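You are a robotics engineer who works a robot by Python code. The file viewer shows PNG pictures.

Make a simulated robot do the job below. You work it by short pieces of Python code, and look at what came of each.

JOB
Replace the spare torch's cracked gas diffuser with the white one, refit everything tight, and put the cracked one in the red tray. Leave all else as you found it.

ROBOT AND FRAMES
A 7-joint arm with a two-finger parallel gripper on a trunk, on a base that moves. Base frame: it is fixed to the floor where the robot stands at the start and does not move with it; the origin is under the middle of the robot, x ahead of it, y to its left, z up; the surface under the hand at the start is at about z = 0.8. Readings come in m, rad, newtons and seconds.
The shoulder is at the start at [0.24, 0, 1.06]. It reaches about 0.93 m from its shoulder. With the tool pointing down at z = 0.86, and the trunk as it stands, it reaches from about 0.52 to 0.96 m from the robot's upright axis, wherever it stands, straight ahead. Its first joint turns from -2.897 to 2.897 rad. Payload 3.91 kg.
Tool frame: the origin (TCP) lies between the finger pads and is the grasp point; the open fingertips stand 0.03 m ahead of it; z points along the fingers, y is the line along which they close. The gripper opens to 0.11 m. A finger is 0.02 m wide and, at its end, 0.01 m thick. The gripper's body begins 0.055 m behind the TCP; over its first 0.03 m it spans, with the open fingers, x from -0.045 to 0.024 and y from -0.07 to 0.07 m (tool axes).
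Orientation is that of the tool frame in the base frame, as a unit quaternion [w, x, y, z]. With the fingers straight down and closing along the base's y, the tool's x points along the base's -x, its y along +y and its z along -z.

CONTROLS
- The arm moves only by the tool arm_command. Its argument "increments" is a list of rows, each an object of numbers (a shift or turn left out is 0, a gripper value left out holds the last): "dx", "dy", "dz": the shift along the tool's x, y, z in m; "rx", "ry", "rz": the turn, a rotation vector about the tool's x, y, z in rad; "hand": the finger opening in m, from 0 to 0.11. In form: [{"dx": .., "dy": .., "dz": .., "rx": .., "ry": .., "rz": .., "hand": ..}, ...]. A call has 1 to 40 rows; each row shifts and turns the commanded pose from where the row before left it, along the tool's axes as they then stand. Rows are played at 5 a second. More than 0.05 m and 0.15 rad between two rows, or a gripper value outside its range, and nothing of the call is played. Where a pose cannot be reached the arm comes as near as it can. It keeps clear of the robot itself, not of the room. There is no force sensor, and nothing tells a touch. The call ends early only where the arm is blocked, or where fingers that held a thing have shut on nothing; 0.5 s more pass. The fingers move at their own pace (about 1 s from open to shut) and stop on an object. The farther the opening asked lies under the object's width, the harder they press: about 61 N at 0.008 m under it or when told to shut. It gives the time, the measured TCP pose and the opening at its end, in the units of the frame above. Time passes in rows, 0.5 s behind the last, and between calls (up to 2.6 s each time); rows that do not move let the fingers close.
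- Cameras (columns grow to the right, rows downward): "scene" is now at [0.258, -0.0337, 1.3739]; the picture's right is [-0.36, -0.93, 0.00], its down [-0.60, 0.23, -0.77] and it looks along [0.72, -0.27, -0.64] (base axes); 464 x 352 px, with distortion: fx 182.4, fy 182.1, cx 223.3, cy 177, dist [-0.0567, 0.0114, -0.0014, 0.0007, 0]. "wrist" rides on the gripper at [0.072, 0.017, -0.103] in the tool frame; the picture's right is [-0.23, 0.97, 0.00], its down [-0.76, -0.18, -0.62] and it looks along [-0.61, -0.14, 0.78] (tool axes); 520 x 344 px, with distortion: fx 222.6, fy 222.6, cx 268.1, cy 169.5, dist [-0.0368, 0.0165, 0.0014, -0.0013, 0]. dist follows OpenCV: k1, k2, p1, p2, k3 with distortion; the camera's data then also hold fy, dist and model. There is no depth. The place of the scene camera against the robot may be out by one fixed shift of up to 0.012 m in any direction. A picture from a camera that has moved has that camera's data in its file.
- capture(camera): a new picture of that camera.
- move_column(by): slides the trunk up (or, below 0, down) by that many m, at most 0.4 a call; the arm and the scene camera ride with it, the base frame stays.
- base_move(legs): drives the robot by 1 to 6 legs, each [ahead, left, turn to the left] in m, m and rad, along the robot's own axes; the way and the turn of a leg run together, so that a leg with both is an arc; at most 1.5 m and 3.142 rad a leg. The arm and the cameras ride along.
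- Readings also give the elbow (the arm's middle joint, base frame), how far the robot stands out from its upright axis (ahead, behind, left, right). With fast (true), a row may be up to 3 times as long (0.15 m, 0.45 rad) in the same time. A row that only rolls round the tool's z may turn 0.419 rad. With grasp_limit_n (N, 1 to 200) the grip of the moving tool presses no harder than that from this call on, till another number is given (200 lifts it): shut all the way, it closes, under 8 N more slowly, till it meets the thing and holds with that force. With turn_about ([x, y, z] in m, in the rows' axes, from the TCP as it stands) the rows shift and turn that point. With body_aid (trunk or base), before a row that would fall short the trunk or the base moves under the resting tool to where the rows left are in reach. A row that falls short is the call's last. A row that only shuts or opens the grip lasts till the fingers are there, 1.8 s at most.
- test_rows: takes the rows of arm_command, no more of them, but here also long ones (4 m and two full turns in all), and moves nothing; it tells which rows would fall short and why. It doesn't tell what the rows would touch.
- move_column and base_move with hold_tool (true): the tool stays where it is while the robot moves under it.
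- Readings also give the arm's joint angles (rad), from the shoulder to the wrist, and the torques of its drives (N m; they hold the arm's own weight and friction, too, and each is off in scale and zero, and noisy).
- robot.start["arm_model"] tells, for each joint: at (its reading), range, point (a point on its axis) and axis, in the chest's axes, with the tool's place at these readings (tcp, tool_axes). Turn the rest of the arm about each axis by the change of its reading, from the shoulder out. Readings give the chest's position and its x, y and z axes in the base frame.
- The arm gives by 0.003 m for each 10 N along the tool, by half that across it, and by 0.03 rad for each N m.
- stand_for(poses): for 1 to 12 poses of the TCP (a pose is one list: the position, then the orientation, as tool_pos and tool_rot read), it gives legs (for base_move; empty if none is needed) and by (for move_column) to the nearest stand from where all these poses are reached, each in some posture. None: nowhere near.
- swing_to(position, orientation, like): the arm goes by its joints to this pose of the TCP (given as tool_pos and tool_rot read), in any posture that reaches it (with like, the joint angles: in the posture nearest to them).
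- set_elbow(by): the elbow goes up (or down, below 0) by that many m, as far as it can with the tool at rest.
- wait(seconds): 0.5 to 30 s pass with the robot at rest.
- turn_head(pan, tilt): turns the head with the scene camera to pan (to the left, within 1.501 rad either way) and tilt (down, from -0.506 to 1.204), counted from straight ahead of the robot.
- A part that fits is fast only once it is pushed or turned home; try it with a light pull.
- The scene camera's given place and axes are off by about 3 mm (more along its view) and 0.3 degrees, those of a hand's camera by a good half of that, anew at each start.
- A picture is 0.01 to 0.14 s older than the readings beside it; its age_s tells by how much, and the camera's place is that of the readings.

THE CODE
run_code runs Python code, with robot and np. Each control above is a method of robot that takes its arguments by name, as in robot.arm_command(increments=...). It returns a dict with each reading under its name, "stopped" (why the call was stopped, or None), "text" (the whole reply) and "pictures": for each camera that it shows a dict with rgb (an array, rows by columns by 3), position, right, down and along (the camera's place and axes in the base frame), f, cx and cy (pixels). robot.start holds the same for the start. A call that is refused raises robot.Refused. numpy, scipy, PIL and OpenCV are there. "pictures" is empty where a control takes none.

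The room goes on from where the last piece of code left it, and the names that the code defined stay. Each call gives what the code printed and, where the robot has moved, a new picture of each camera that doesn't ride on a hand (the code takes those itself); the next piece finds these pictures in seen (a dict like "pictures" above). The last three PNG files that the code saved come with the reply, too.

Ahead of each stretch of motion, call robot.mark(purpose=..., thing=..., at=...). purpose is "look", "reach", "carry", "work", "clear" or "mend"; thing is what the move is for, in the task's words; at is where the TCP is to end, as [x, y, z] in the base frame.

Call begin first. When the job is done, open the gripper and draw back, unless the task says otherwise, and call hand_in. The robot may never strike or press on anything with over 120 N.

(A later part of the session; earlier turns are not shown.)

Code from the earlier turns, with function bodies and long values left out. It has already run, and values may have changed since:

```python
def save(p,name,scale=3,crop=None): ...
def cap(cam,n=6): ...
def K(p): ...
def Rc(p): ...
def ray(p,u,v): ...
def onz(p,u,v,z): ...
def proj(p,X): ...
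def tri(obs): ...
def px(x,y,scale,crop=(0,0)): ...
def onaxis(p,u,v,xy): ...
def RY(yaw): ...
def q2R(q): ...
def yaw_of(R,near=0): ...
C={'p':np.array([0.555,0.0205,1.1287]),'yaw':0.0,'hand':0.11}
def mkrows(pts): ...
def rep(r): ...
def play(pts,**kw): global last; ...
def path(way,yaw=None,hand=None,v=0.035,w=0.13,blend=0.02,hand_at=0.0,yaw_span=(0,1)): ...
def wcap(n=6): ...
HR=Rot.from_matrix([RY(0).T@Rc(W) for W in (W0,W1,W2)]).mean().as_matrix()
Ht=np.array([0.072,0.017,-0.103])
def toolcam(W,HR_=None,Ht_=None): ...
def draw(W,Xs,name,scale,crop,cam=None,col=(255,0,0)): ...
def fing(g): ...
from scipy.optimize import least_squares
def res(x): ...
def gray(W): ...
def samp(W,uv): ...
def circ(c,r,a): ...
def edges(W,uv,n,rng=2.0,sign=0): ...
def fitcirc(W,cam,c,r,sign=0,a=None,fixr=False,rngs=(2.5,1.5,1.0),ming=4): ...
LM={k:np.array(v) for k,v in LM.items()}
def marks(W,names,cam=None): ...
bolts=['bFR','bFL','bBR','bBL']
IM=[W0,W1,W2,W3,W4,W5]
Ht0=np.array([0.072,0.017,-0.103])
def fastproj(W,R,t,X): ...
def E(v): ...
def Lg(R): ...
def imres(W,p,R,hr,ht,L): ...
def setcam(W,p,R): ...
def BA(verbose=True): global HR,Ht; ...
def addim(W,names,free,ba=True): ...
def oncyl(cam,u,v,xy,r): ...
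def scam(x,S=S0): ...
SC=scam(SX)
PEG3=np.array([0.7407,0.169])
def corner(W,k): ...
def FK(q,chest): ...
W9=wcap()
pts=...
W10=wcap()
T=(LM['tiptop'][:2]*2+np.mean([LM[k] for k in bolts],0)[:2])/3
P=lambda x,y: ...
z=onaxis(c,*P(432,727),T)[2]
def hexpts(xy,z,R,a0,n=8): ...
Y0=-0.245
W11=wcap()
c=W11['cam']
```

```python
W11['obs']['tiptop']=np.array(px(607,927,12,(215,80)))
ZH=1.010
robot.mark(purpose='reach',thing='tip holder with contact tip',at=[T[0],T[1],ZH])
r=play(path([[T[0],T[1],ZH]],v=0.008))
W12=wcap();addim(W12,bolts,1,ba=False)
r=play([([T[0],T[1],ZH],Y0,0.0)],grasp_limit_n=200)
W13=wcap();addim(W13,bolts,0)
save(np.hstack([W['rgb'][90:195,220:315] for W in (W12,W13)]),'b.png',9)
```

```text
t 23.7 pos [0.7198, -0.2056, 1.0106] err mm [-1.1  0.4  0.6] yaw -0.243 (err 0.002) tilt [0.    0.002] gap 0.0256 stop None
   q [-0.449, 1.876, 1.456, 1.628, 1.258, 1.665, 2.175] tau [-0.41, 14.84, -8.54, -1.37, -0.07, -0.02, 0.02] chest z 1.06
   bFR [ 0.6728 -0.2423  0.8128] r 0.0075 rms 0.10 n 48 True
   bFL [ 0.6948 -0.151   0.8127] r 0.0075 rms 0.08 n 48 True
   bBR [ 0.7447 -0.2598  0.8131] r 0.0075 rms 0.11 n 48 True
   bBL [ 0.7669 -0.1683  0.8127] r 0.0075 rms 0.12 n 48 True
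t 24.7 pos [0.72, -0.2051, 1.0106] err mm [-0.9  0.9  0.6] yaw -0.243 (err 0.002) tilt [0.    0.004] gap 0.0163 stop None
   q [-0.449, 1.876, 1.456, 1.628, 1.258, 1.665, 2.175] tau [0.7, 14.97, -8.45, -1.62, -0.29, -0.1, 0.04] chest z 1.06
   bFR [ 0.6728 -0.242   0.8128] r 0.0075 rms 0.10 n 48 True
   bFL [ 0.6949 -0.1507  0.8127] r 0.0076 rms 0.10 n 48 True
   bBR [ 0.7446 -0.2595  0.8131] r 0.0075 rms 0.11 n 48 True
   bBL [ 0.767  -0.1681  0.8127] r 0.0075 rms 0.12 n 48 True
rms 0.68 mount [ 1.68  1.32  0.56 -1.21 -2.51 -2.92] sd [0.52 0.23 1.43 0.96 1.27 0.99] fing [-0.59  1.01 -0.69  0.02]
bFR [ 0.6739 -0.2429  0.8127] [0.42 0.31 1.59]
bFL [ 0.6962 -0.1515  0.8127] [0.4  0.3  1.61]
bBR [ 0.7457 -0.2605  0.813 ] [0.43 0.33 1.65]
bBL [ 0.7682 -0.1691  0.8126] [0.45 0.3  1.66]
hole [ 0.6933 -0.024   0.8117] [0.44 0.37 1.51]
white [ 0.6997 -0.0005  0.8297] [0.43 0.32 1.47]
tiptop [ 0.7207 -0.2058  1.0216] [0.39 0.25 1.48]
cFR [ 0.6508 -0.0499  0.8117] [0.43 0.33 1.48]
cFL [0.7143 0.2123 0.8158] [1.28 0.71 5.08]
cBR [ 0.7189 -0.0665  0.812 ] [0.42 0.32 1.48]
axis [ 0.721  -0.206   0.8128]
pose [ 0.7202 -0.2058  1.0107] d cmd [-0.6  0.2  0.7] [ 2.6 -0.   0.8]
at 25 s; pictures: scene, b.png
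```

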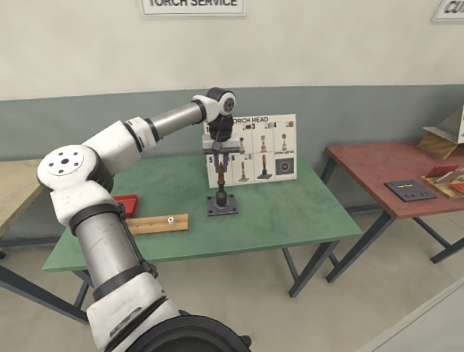

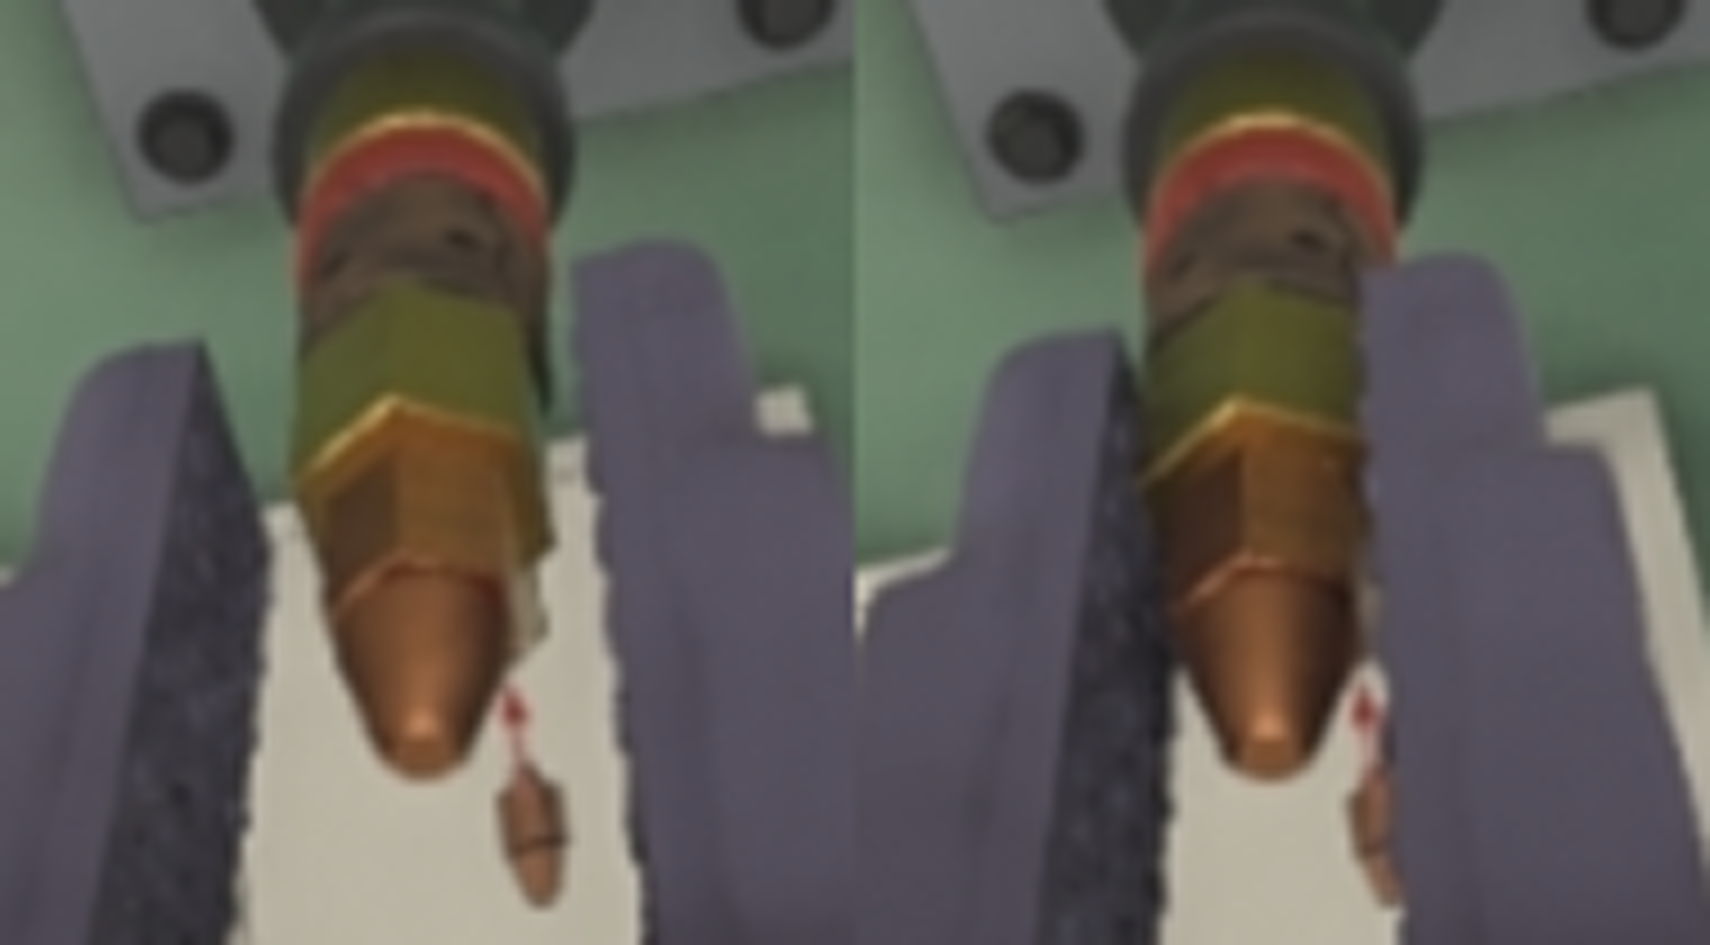

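```python
T=np.array([0.7208,-0.2057])
robot.mark(purpose='work',thing='tip holder with contact tip',at=[T[0],T[1],1.0107])
r=play([([T[0],T[1],1.0107],Y0+d,None) for d in (0.03,0.09,0.16)])
W14=wcap()
save(np.hstack([W['rgb'][90:195,220:315] for W in (W13,W14)]),'b.png',9)
```

```text
t 25.8 pos [0.72, -0.2052, 1.0106] err mm [-0.8  0.5 -0.1] yaw -0.086 (err -0.001) tilt [0.    0.004] gap 0.0163 stop None
   q [-0.45, 1.89, 1.468, 1.628, 1.246, 1.653, 2.019] tau [-0.17, 15.08, -8.16, -1.87, -0.11, 0.04, -0.05] chest z 1.06
at 26 s; pictures: scene, b.png
```

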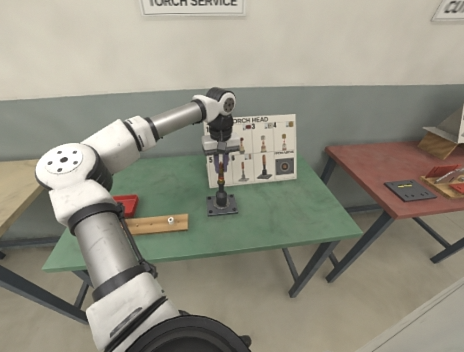

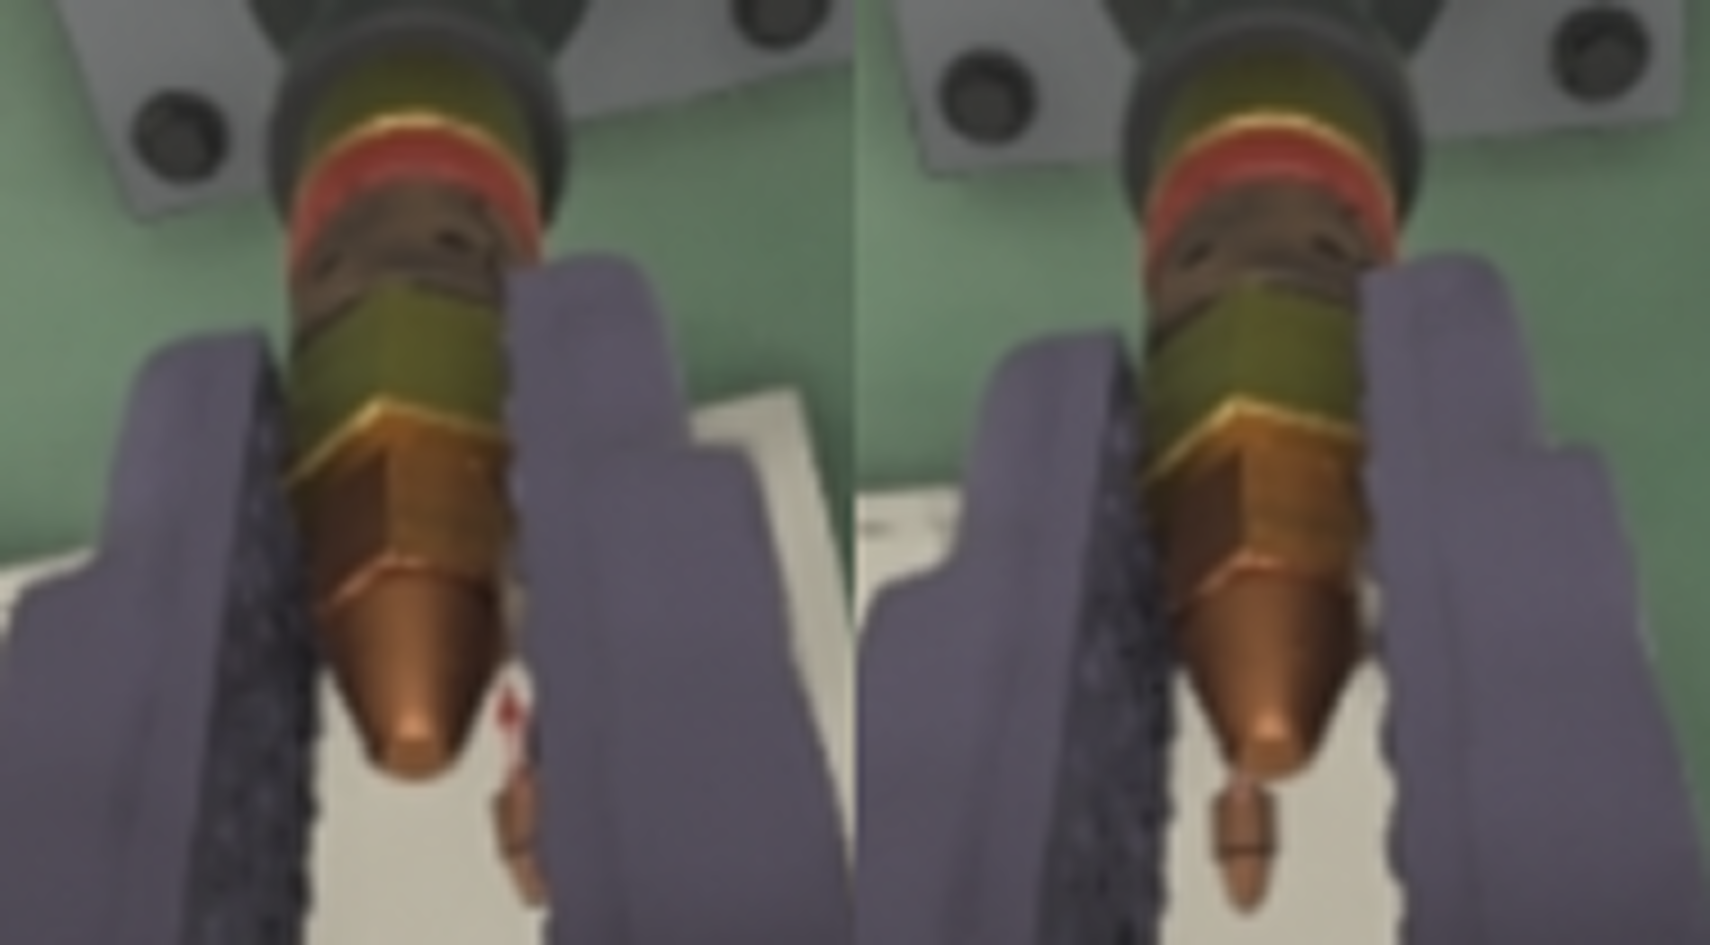

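```python
def screw(y1,z1=None,wmax=0.34,hand=None):
    y0=C['yaw'];p0=C['p'].copy();z1=p0[2] if z1 is None else z1
    D=abs(y1-y0);sg=np.sign(y1-y0)
    if D<0.75:
        n=int(np.ceil(D/0.12));st=[D/n]*n
    else:
        m=int(np.ceil((D-0.42)/wmax));st=[0.07,0.14]+[(D-0.42)/m]*m+[0.14,0.07]
    slow=[s<0.149 for s in st];dz=(z1-p0[2])/sum(slow);pts=[];y=y0;z=p0[2]
    for s,f in zip(st,slow):
        y+=sg*s;z+=dz*f;pts.append((np.array([p0[0],p0[1],z]),y,hand))
    return pts
def inhand(W):
    tc=toolcam(W);return fitcirc(W,tc,[0,0,-0.011],0.0025,0,a=np.linspace(np.pi*0.55+.25,np.pi*1.45+.25,20),fixr=True)
def insring(W):
    az=W['C']['yaw']+np.pi-0.246
    return fitcirc(W,W['cam'],[T[0],T[1],0.949],0.011,0,a=np.linspace(az-1.2,az+1.2,30),fixr=True)
robot.mark(purpose='work',thing='tip holder with contact tip',at=[T[0],T[1],1.0125])
r=play(screw(Y0+np.pi,1.0125))
W15=wcap();addim(W15,bolts,0)
save(W15,'a.png',3)
save(np.hstack([W['rgb'][90:195,220:315] for W in (W13,W15)]),'b.png',9)
```

```text
t 28.5 pos [0.7222, -0.2064, 1.0114] err mm [ 1.4 -0.7 -1.1] yaw 2.903 (err 0.006) tilt [ 0.004 -0.002] gap 0.0163 stop None
   q [-0.456, 1.909, 1.484, 1.628, 1.227, 1.63, -0.96] tau [0.12, 16.14, -9.8, -2.03, -0.45, 0.42, 0.0] chest z 1.0605
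   bFR [ 0.6752 -0.243   0.8127] r 0.0075 rms 0.18 n 48 True
   bFL [ 0.6973 -0.1514  0.8127] r 0.0074 rms 0.11 n 48 True
   bBR [ 0.7471 -0.2603  0.813 ] r 0.0075 rms 0.07 n 48 True
   bBL [ 0.7692 -0.169   0.8126] r 0.0075 rms 0.09 n 48 True
rms 0.67 mount [ 1.44  1.3   0.59 -1.31 -2.47 -2.9 ] sd [0.47 0.23 1.43 0.9  1.22 0.98] fing [-0.6   0.99 -0.73 -0.16]
bFR [ 0.6741 -0.2429  0.8126] [0.31 0.27 1.58]
bFL [ 0.6964 -0.1515  0.8127] [0.29 0.26 1.59]
bBR [ 0.746  -0.2605  0.8128] [0.31 0.29 1.61]
bBL [ 0.7684 -0.1691  0.8127] [0.31 0.26 1.6 ]
hole [ 0.6935 -0.024   0.8117] [0.34 0.34 1.5 ]
white [ 0.7    -0.0005  0.8297] [0.34 0.29 1.46]
tiptop [ 0.7209 -0.2058  1.0216] [0.31 0.23 1.48]
cFR [ 0.651  -0.0499  0.8116] [0.34 0.3  1.48]
cFL [0.7145 0.2123 0.8157] [1.25 0.71 5.08]
cBR [ 0.7191 -0.0665  0.8119] [0.32 0.28 1.47]
axis [ 0.7212 -0.206   0.8127]
pose [ 0.7221 -0.2062  1.0116] d cmd [ 1.3 -0.5 -0.9] [-3.1 -2.1  5.3]
at 28 s; pictures: scene, a.png, b.png
```

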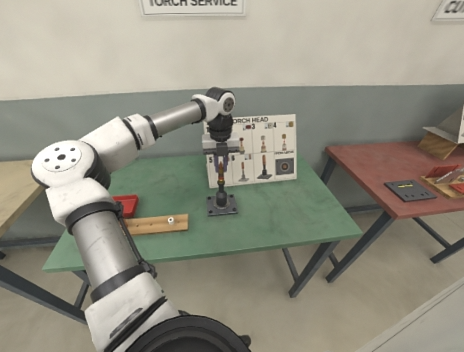

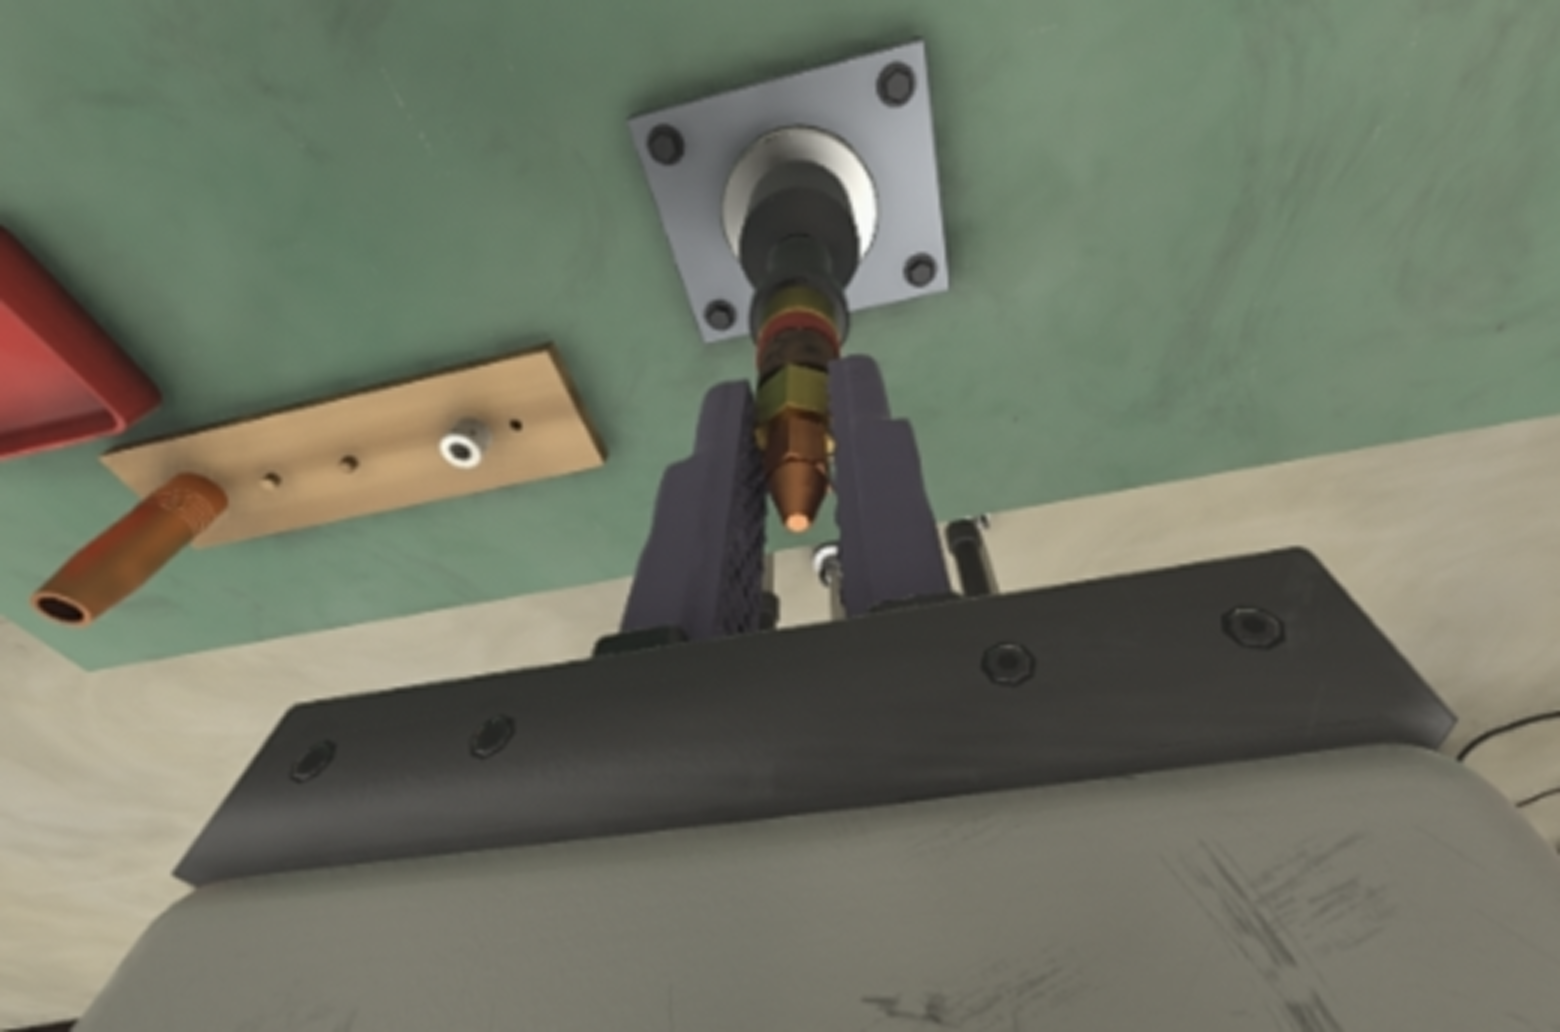

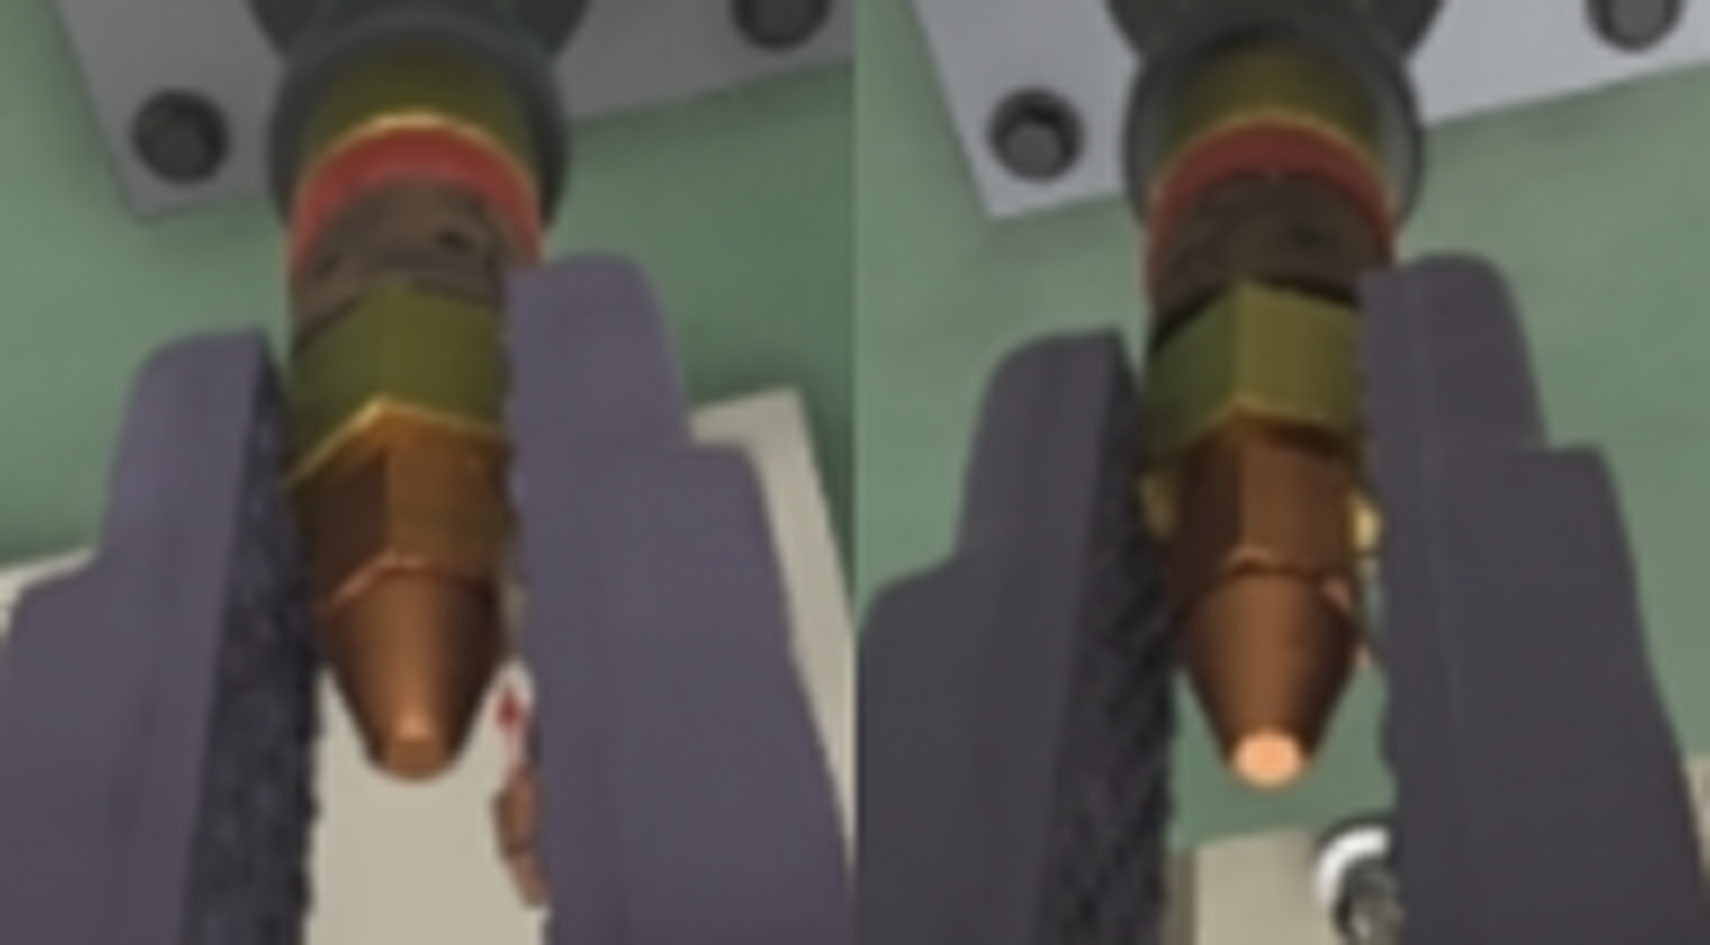

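```python
marks(W15,['hole','white'],W15['cam'])
for k in ['cFR','cBR']: corner(W15,k)
T=np.array([0.7212,-0.206])
robot.mark(purpose='work',thing='tip holder with contact tip',at=[T[0],T[1],1.0143])
pts=screw(4.85,1.0143)
pts=[(np.array([T[0],T[1],p[2]]),y,h) for p,y,h in pts]
r=play(pts)
W16=wcap();addim(W16,bolts,0)
save(W16,'a.png',3)
save(np.hstack([W['rgb'][90:195,220:315] for W in (W13,W16)]),'b.png',9)
```

```text
hole [ 0.6935 -0.024   0.8117] r 0.0029 rms 0.04 n 48 True
   white [ 0.7    -0.0005  0.8297] r 0.0049 rms 0.15 n 48 True
   cFR [ 0.6514 -0.05    0.8116] 0.04
   cBR [ 0.7193 -0.0667  0.8119] 0.08
t 30.6 pos [0.7208, -0.205, 1.012] err mm [-0.4  1.  -2.3] yaw 4.852 (err 0.002) tilt [0.001 0.002] gap 0.0163 stop None
   q [-0.459, 2.0, 1.566, 1.628, 1.143, 1.553, -2.876] tau [-0.41, 17.52, -10.66, -3.94, 0.01, -0.24, 0.03] chest z 1.0598
   bFR [ 0.6725 -0.243   0.8126] r 0.0074 rms 0.13 n 48 True
   bFL [ 0.6949 -0.1514  0.8127] r 0.0075 rms 0.09 n 48 True
   bBR [ 0.7448 -0.2602  0.8128] r 0.0074 rms 0.26 n 41 True
   bBL [ 0.7668 -0.1688  0.8127] r 0.0076 rms 0.08 n 48 True
rms 0.68 mount [ 1.48  1.3   0.52 -1.67 -2.41 -2.81] sd [0.42 0.21 1.42 0.78 1.14 0.98] fing [-0.59  1.03 -0.64 -0.2 ]
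bFR [ 0.674  -0.2428  0.8128] [0.28 0.25 1.51]
bFL [ 0.6963 -0.1514  0.8129] [0.26 0.23 1.51]
bBR [ 0.7459 -0.2604  0.8127] [0.29 0.27 1.53]
bBL [ 0.7683 -0.169   0.8128] [0.28 0.24 1.51]
hole [ 0.6934 -0.0239  0.8119] [0.3  0.31 1.48]
white [ 0.6999 -0.0003  0.8298] [0.3  0.27 1.45]
tiptop [ 0.7208 -0.2057  1.0217] [0.3  0.22 1.47]
cFR [ 0.651  -0.0497  0.8117] [0.3  0.28 1.46]
cFL [0.7145 0.2124 0.8157] [1.24 0.71 5.08]
cBR [ 0.7191 -0.0663  0.8119] [0.29 0.26 1.46]
axis [ 0.7211 -0.2059  0.8128]
pose [ 0.7207 -0.2049  1.012 ] d cmd [-0.5  1.1 -2.3] [ 1.8 -1.6  0.6]
at 31 s; pictures: scene, a.png, b.png
```

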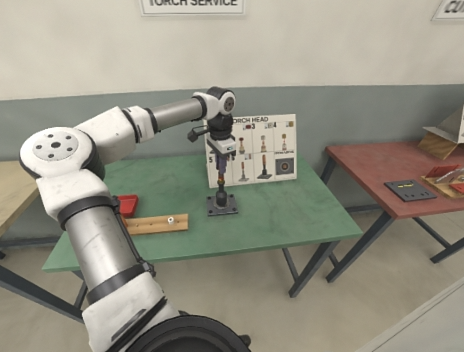

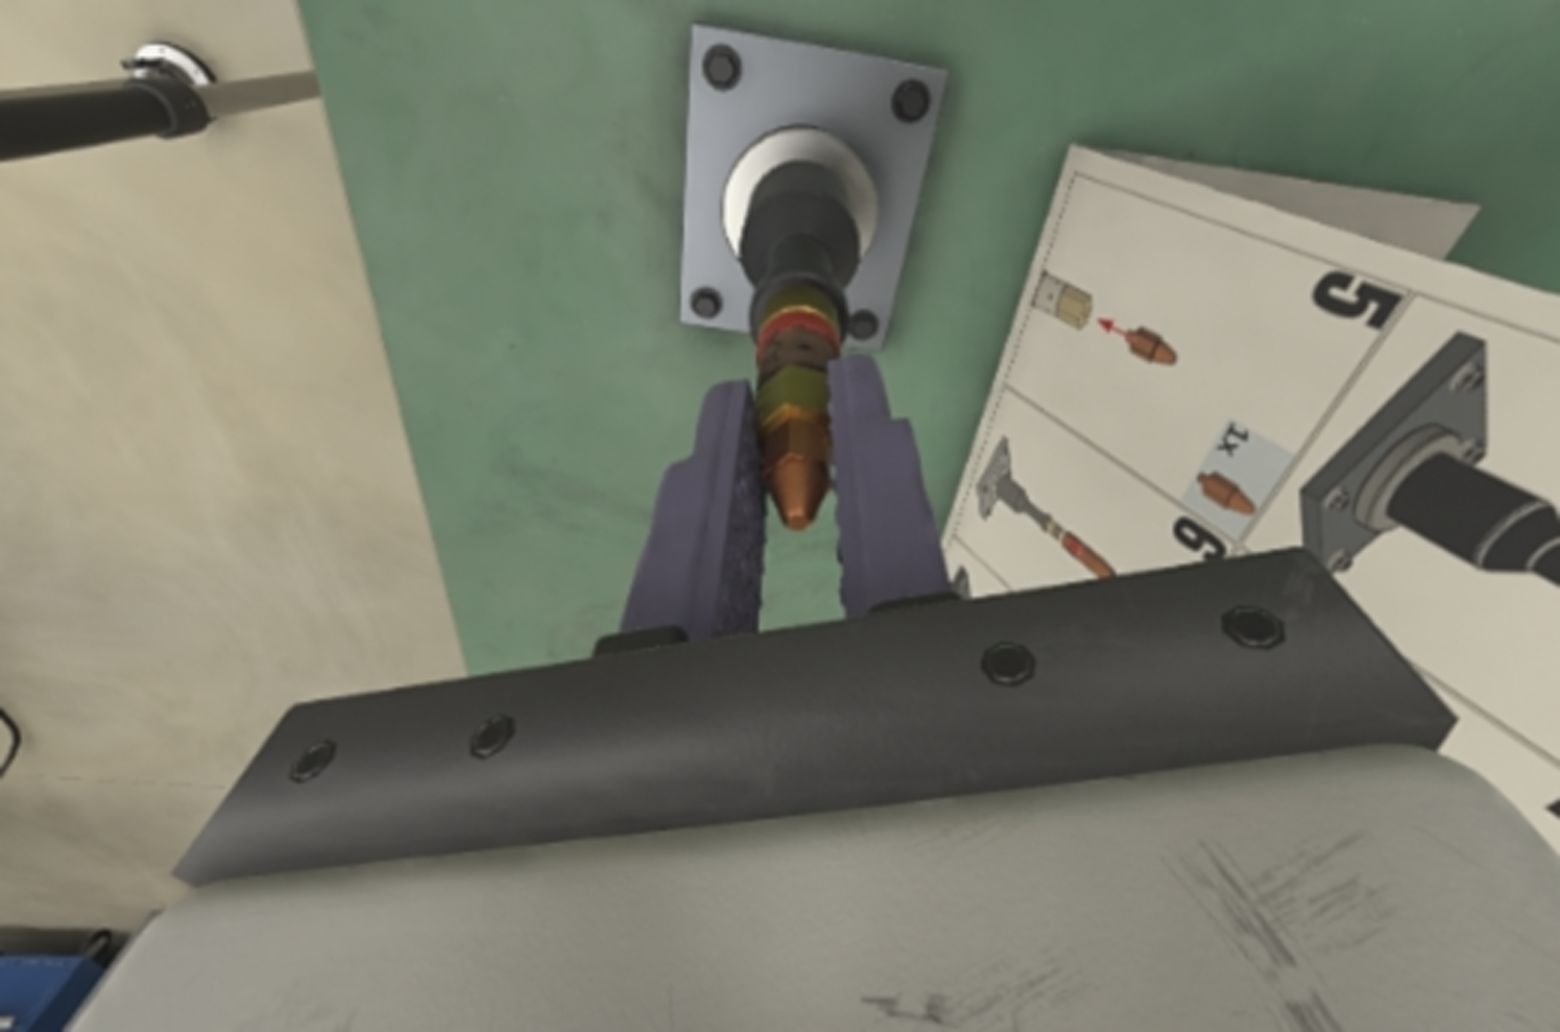

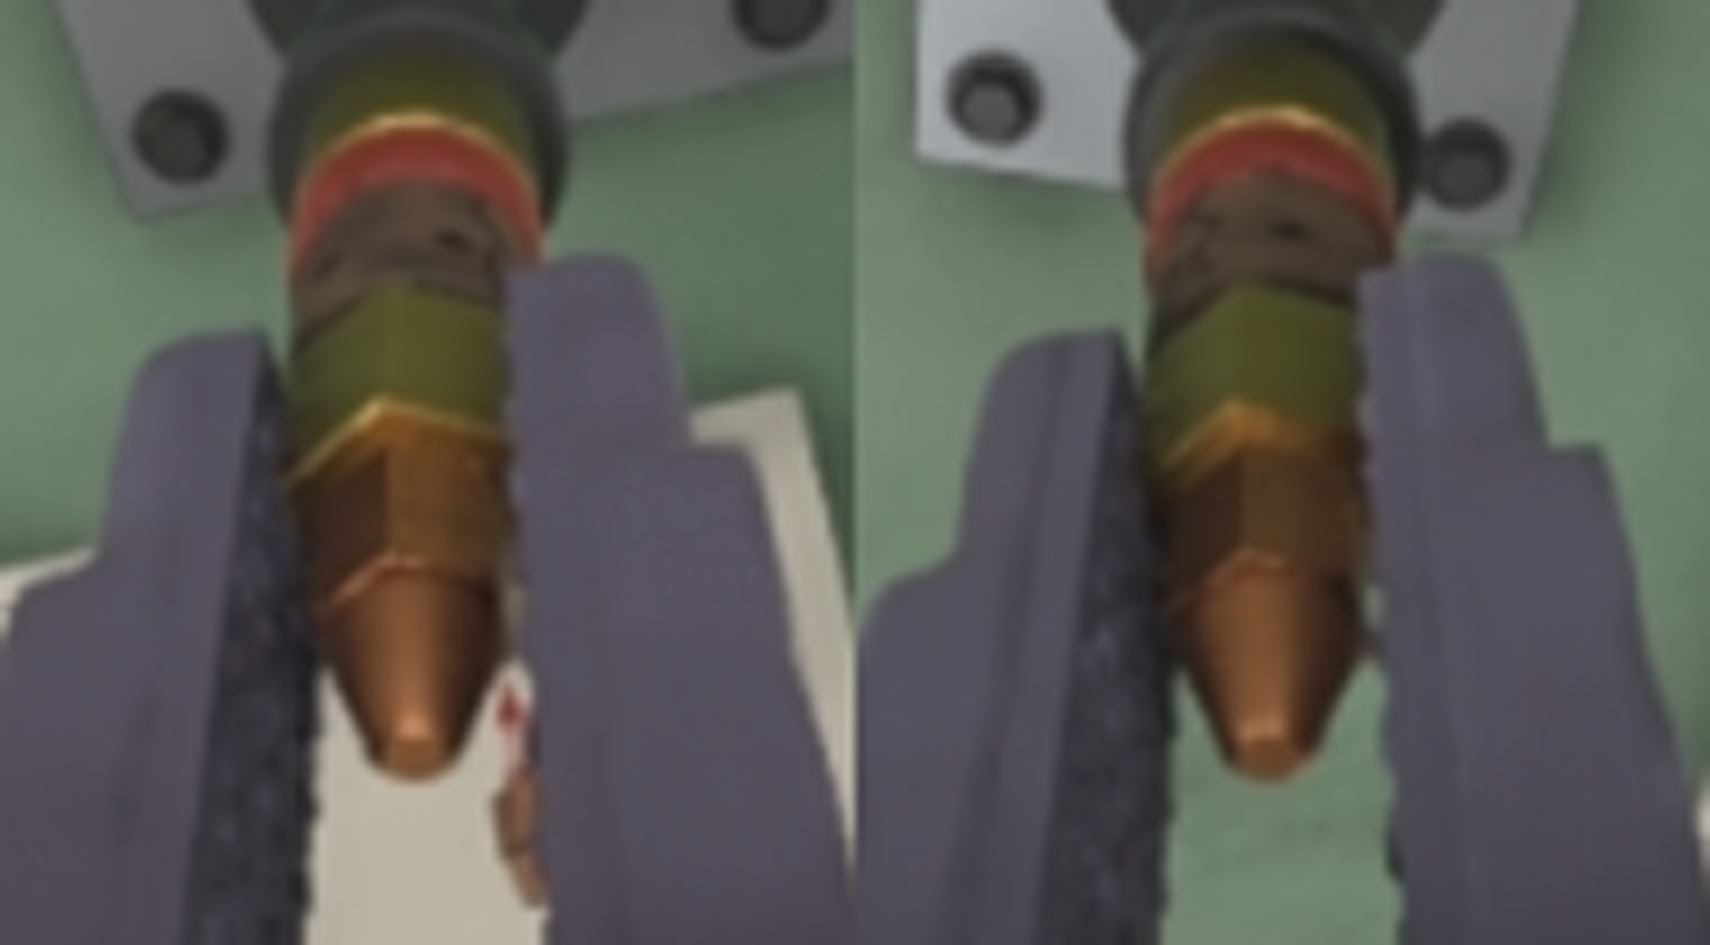

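```python
robot.mark(purpose='work',thing='tip holder with contact tip',at=[T[0],T[1],1.0118])
pts=[([T[0],T[1],1.0118],4.85,None),([T[0],T[1],1.0118],4.85,0.028)]
r=play(pts)
Y1=4.85-5*np.pi/3
pts=screw(Y1,wmax=0.41)
r=play(pts)
W17=wcap();addim(W17,bolts,1,ba=False)
r=play([(C['p'],Y1,0.0)])
W18=wcap()
if abs(r['finger_gap']-0.0163)<0.0008:
    robot.mark(purpose='work',thing='tip holder with contact tip',at=[T[0],T[1],1.015])
    r=play(screw(Y1+2.0,1.015))
    W19=wcap();addim(W19,bolts,0)
    save(np.hstack([W['rgb'][90:195,220:315] for W in (W17,W18,W19)]),'b.png',7)
```

```text
t 31.5 pos [0.7211, -0.2046, 1.0141] err mm [-0.1  1.4  2.3] yaw 4.854 (err 0.004) tilt [0.001 0.002] gap 0.0284 stop None
   q [-0.456, 2.002, 1.567, 1.621, 1.143, 1.553, -2.875] tau [0.03, 14.14, -7.91, -2.58, -0.11, 0.09, 0.06] chest z 1.06
t 35.2 pos [0.7198, -0.2052, 1.0116] err mm [-1.4  0.8 -0.2] yaw -0.382 (err 0.004) tilt [ 0.002 -0.002] gap 0.0284 stop None
   q [-0.44, 1.806, 1.389, 1.628, 1.323, 1.73, 2.295] tau [-0.24, 14.83, -8.63, -0.84, -0.09, 0.05, 0.06] chest z 1.0609
   bFR [ 0.6734 -0.2421  0.8128] r 0.0075 rms 0.09 n 48 True
   bFL [ 0.6958 -0.1508  0.8129] r 0.0075 rms 0.08 n 48 True
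   bBR [ 0.7452 -0.2599  0.8127] r 0.0074 rms 0.17 n 45 True
   bBL [ 0.7677 -0.1684  0.8128] r 0.0075 rms 0.11 n 48 True
t 35.8 pos [0.72, -0.2048, 1.0116] err mm [-1.2  1.2 -0.2] yaw -0.384 (err 0.002) tilt [-0.001 -0.004] gap 0.0164 stop None
   q [-0.44, 1.806, 1.389, 1.628, 1.323, 1.731, 2.297] tau [-0.48, 14.84, -8.77, -0.62, -0.19, -0.11, 0.1] chest z 1.0609
t 38.0 pos [0.72, -0.2048, 1.012] err mm [-1.2  1.2 -3. ] yaw 1.623 (err 0.009) tilt [-0.001  0.001] gap 0.0164 stop None
   q [-0.456, 1.937, 1.51, 1.625, 1.201, 1.609, 0.33] tau [-0.42, 16.85, -10.04, -4.06, 0.42, -0.54, -0.02] chest z 1.061
   bFR [ 0.6724 -0.2428  0.8128] r 0.0074 rms 0.09 n 48 True
   bFL [ 0.6946 -0.1515  0.8129] r 0.0074 rms 0.15 n 48 True
   bBR [ 0.7441 -0.2602  0.8127] r 0.0075 rms 0.09 n 48 True
   bBL [ 0.7664 -0.1692  0.8128] r 0.0075 rms 0.14 n 48 True
rms 0.68 mount [ 1.49  1.29  0.61 -1.49 -2.36 -2.7 ] sd [0.41 0.21 1.43 0.77 1.12 0.96] fing [-0.6   0.99 -0.7  -0.1 ]
bFR [ 0.6739 -0.2428  0.8127] [0.26 0.24 1.52]
bFL [ 0.6962 -0.1514  0.8128] [0.24 0.22 1.51]
bBR [ 0.7458 -0.2604  0.8128] [0.27 0.25 1.53]
bBL [ 0.7682 -0.169   0.8127] [0.26 0.22 1.52]
hole [ 0.6933 -0.0239  0.8118] [0.29 0.3  1.49]
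white [ 0.6998 -0.0004  0.8297] [0.29 0.26 1.46]
tiptop [ 0.7207 -0.2057  1.0216] [0.29 0.22 1.47]
cFR [ 0.6509 -0.0497  0.8116] [0.29 0.27 1.47]
cFL [0.7144 0.2123 0.8157] [1.24 0.7  5.08]
cBR [ 0.719  -0.0664  0.8119] [0.27 0.25 1.47]
axis [ 0.721  -0.2059  0.8127]
pose [ 0.7208 -0.2061  1.0124] d cmd [-0.4 -0.1 -2.6] [ 1.2 -1.2  8.5]
at 38 s; pictures: scene, b.png
```

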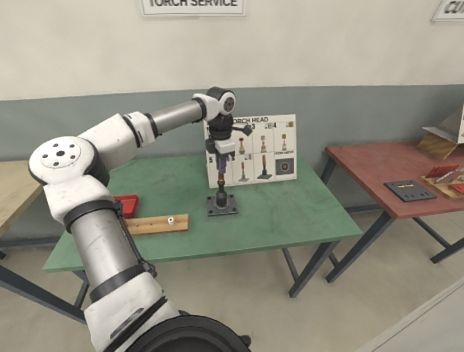

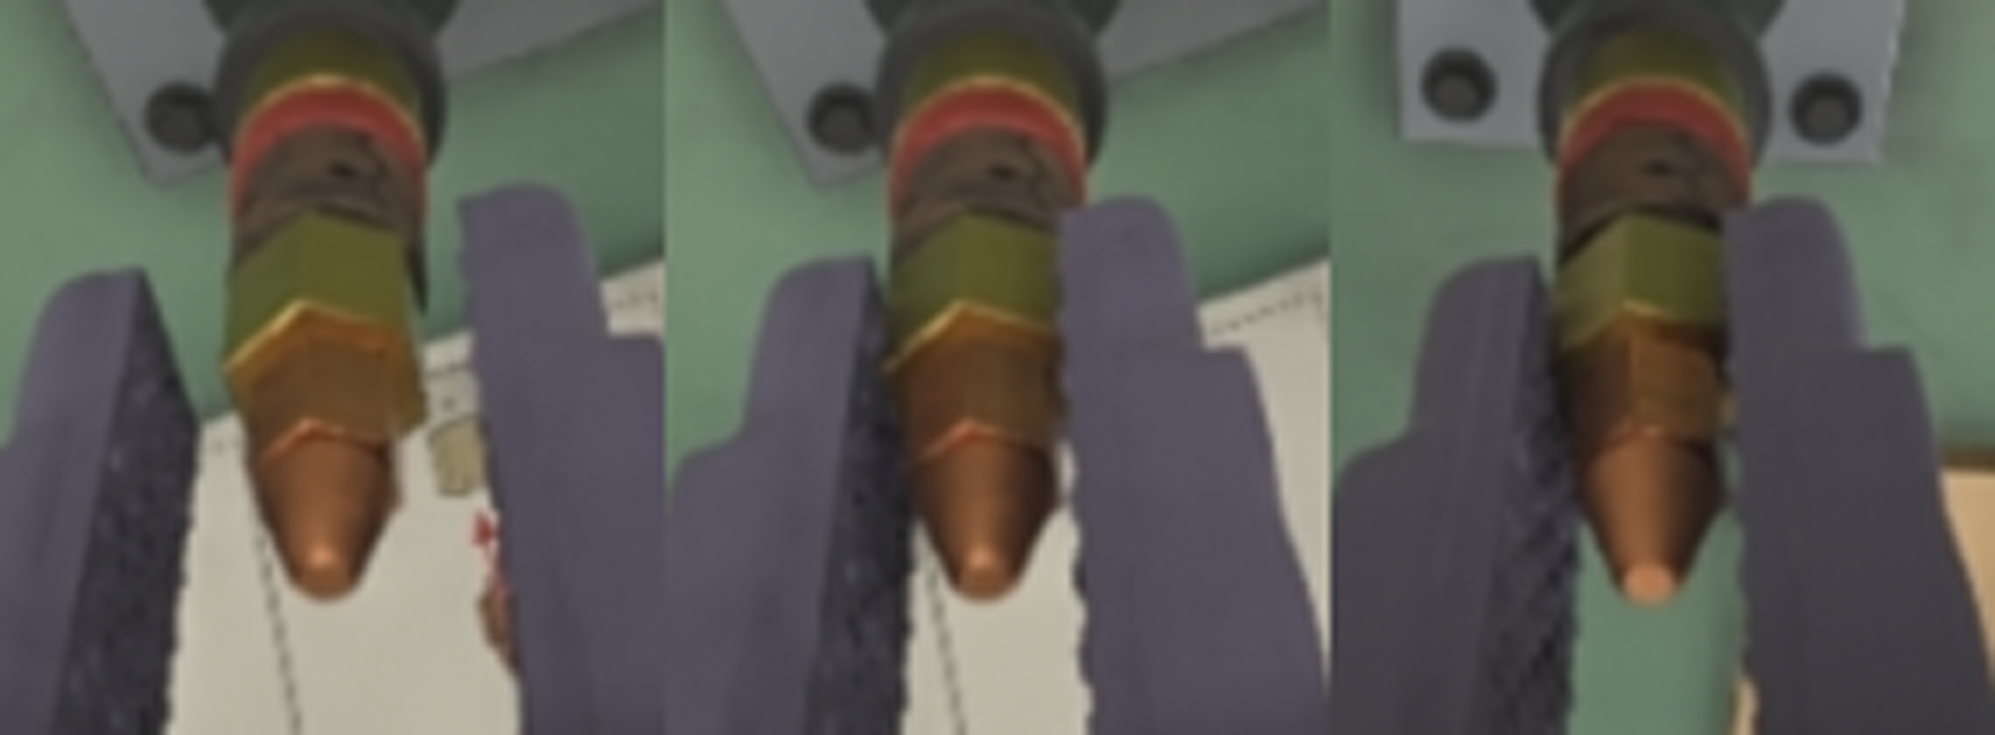

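```python
T=np.array([0.7210,-0.2059])
def loc(W,names,free=0,cs=()):
    """pose of one picture against the fixed landmarks"""
    W['free']=free; setcam(W,(W['tp']+W['position']-W['tR']@Ht0)/2,W['tR'])
    import io,contextlib
    with contextlib.redirect_stdout(io.StringIO()):
        marks(W,names,W['cam'])
        for k in cs: corner(W,k)
    s=least_squares(lambda x:imres(W,W['tp']+x[:3]*1e-3,E(x[3:]*1e-3)@W['tR'],HR,Ht,LM),np.zeros(6),loss='soft_l1',f_scale=2)
    setcam(W,W['tp']+s.x[:3]*1e-3,E(s.x[3:]*1e-3)@W['tR'])
    print('pose',W['P'],'d cmd',((W['P']-W['C']['p'])*1e3).round(1),(Lg(W['R']@RY(W['C']['yaw']).T)*1e3).round(1),list(W['obs']),'rms %.2f'%np.sqrt(np.mean(s.fun**2)))
    return W['P']-W['C']['p']
WS=[]
robot.mark(purpose='work',thing='tip holder with contact tip',at=[T[0],T[1],1.016])
for y,z in [(3.3,1.0155),(4.85,1.016)]:
    r=play([(np.array([T[0],T[1],p[2]]),yy,h) for p,yy,h in screw(y,z)])
    W=wcap();WS.append(W);d=loc(W,bolts)
    if d[2]>-0.001: break
save(np.hstack([W['rgb'][90:195,220:315] for W in [W19]+WS]),'b.png',7)
```

```text
t 39.8 pos [0.7211, -0.205, 1.0135] err mm [ 0.1  0.9 -2. ] yaw 3.302 (err 0.002) tilt [-0.004  0.002] gap 0.0164 stop None
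   q [-0.456, 1.936, 1.504, 1.623, 1.201, 1.614, -1.347] tau [-0.38, 16.84, -10.04, -3.08, 0.07, -0.12, 0.02] chest z 1.0597
pose [ 0.7214 -0.2058  1.0131] d cmd [ 0.4  0.1 -2.4] [-0.6  3.3 -0.6] ['bFR', 'bFL', 'bBR', 'bBL'] rms 0.61
t 41.7 pos [0.7211, -0.205, 1.0139] err mm [ 0.1  0.9 -2.1] yaw 4.852 (err 0.002) tilt [ 0.002 -0.004] gap 0.0164 stop None
   q [-0.459, 1.976, 1.543, 1.628, 1.166, 1.571, -2.885] tau [0.42, 16.71, -9.96, -3.66, -0.09, -0.05, 0.01] chest z 1.061
pose [ 0.7208 -0.2054  1.0133] d cmd [-0.2  0.5 -2.7] [-3.8 -1.   1.5] ['bFR', 'bFL', 'bBR', 'bBL'] rms 0.48
at 42 s; pictures: scene, b.png
```

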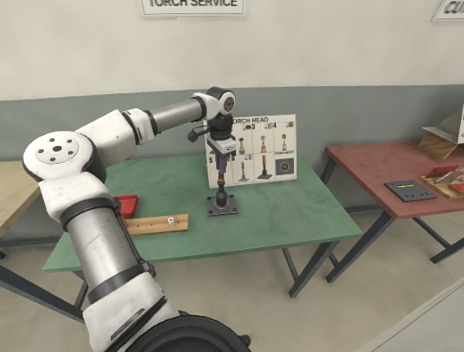

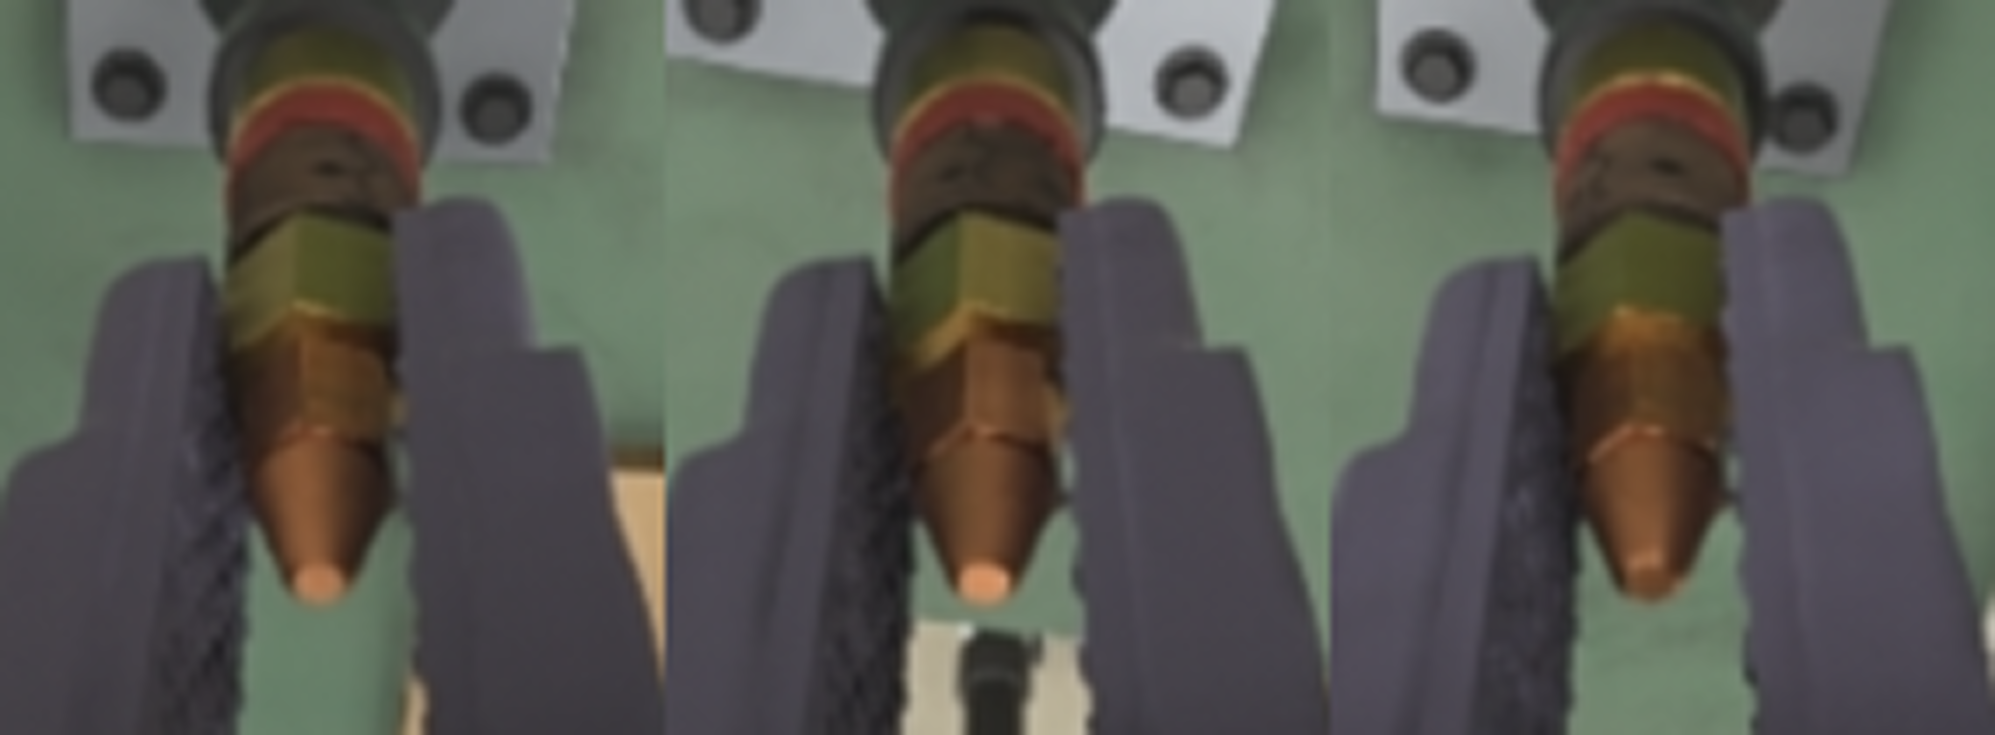

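```python
IM+=WS
robot.mark(purpose='work',thing='tip holder with contact tip',at=[T[0],T[1],1.013])
r=play([([T[0],T[1],1.013],4.85,None),([T[0],T[1],1.013],4.85,0.028)])
r=play(screw(Y1,wmax=0.41))
W20=wcap();loc(W20,bolts,1)
r=play([(C['p'],Y1,0.0)])
W21=wcap();loc(W21,bolts,0);WS=[]
if abs(r['finger_gap']-0.0163)<0.0008:
    robot.mark(purpose='work',thing='tip holder with contact tip',at=[T[0],T[1],1.0175])
    for y,z in [(2.2,1.0165),(4.85,1.0175)]:
        r=play(screw(y,z))
        W=wcap();WS.append(W);d=loc(W,bolts)
        if d[2]>-0.001: break
save(np.hstack([W['rgb'][90:195,220:315] for W in [W21]+WS]),'b.png',7)
```

```text
t 42.6 pos [0.7204, -0.2042, 1.0131] err mm [-0.6  1.7  0.1] yaw 4.852 (err 0.002) tilt [ 0.002 -0.004] gap 0.0283 stop None
   q [-0.461, 1.974, 1.545, 1.628, 1.166, 1.569, -2.883] tau [-0.38, 14.3, -8.17, -1.98, -0.08, -0.01, 0.06] chest z 1.0611
t 46.2 pos [0.7206, -0.2038, 1.012] err mm [-0.4  2.1 -1. ] yaw -0.382 (err 0.004) tilt [-0.001 -0.004] gap 0.0283 stop None
   q [-0.436, 1.789, 1.374, 1.627, 1.337, 1.747, 2.292] tau [0.14, 15.7, -8.72, -0.93, -0.17, 0.11, 0.03] chest z 1.0612
pose [ 0.7208 -0.2057  1.0128] d cmd [-0.2  0.2 -0.2] [-3.3  0.3  3.6] ['bFR', 'bFL', 'bBR', 'bBL'] rms 0.84
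t 46.9 pos [0.7206, -0.2038, 1.012] err mm [-0.4  2.1 -1. ] yaw -0.382 (err 0.004) tilt [-0.001 -0.004] gap 0.0162 stop None
   q [-0.436, 1.789, 1.374, 1.627, 1.337, 1.747, 2.292] tau [-0.2, 15.14, -8.67, -0.59, -0.16, 0.03, 0.03] chest z 1.0612
pose [ 0.7209 -0.2056  1.0129] d cmd [-0.1  0.3 -0.1] [-4.1  0.1  3.1] ['bFR', 'bFL', 'bBL'] rms 0.69
t 49.6 pos [0.7208, -0.2051, 1.0148] err mm [-0.2  0.8 -1.7] yaw 2.199 (err -0.001) tilt [0.002 0.004] gap 0.0162 stop None
   q [-0.454, 1.915, 1.484, 1.627, 1.225, 1.637, -0.258] tau [-0.01, 17.32, -11.17, -3.67, 0.08, -0.06, -0.04] chest z 1.0598
pose [ 0.7207 -0.206   1.014 ] d cmd [-0.3 -0.1 -2.5] [ 2.4 -2.9 -0.4] ['bFR', 'bBR', 'bBL'] rms 0.54
t 52.1 pos [0.7214, -0.2055, 1.0141] err mm [ 0.4  0.4 -3.4] yaw 4.851 (err 0.001) tilt [-0.004 -0.002] gap 0.0162 stop None
   q [-0.457, 1.967, 1.532, 1.623, 1.171, 1.585, -2.887] tau [-0.36, 17.64, -11.03, -4.4, 0.13, -0.12, 0.04] chest z 1.0602
pose [ 0.7213 -0.2057  1.0145] d cmd [ 0.3  0.2 -3. ] [-2.5  4.1  1.7] ['bFR', 'bFL', 'bBR', 'bBL'] rms 0.50
at 52 s; pictures: scene, b.png
```

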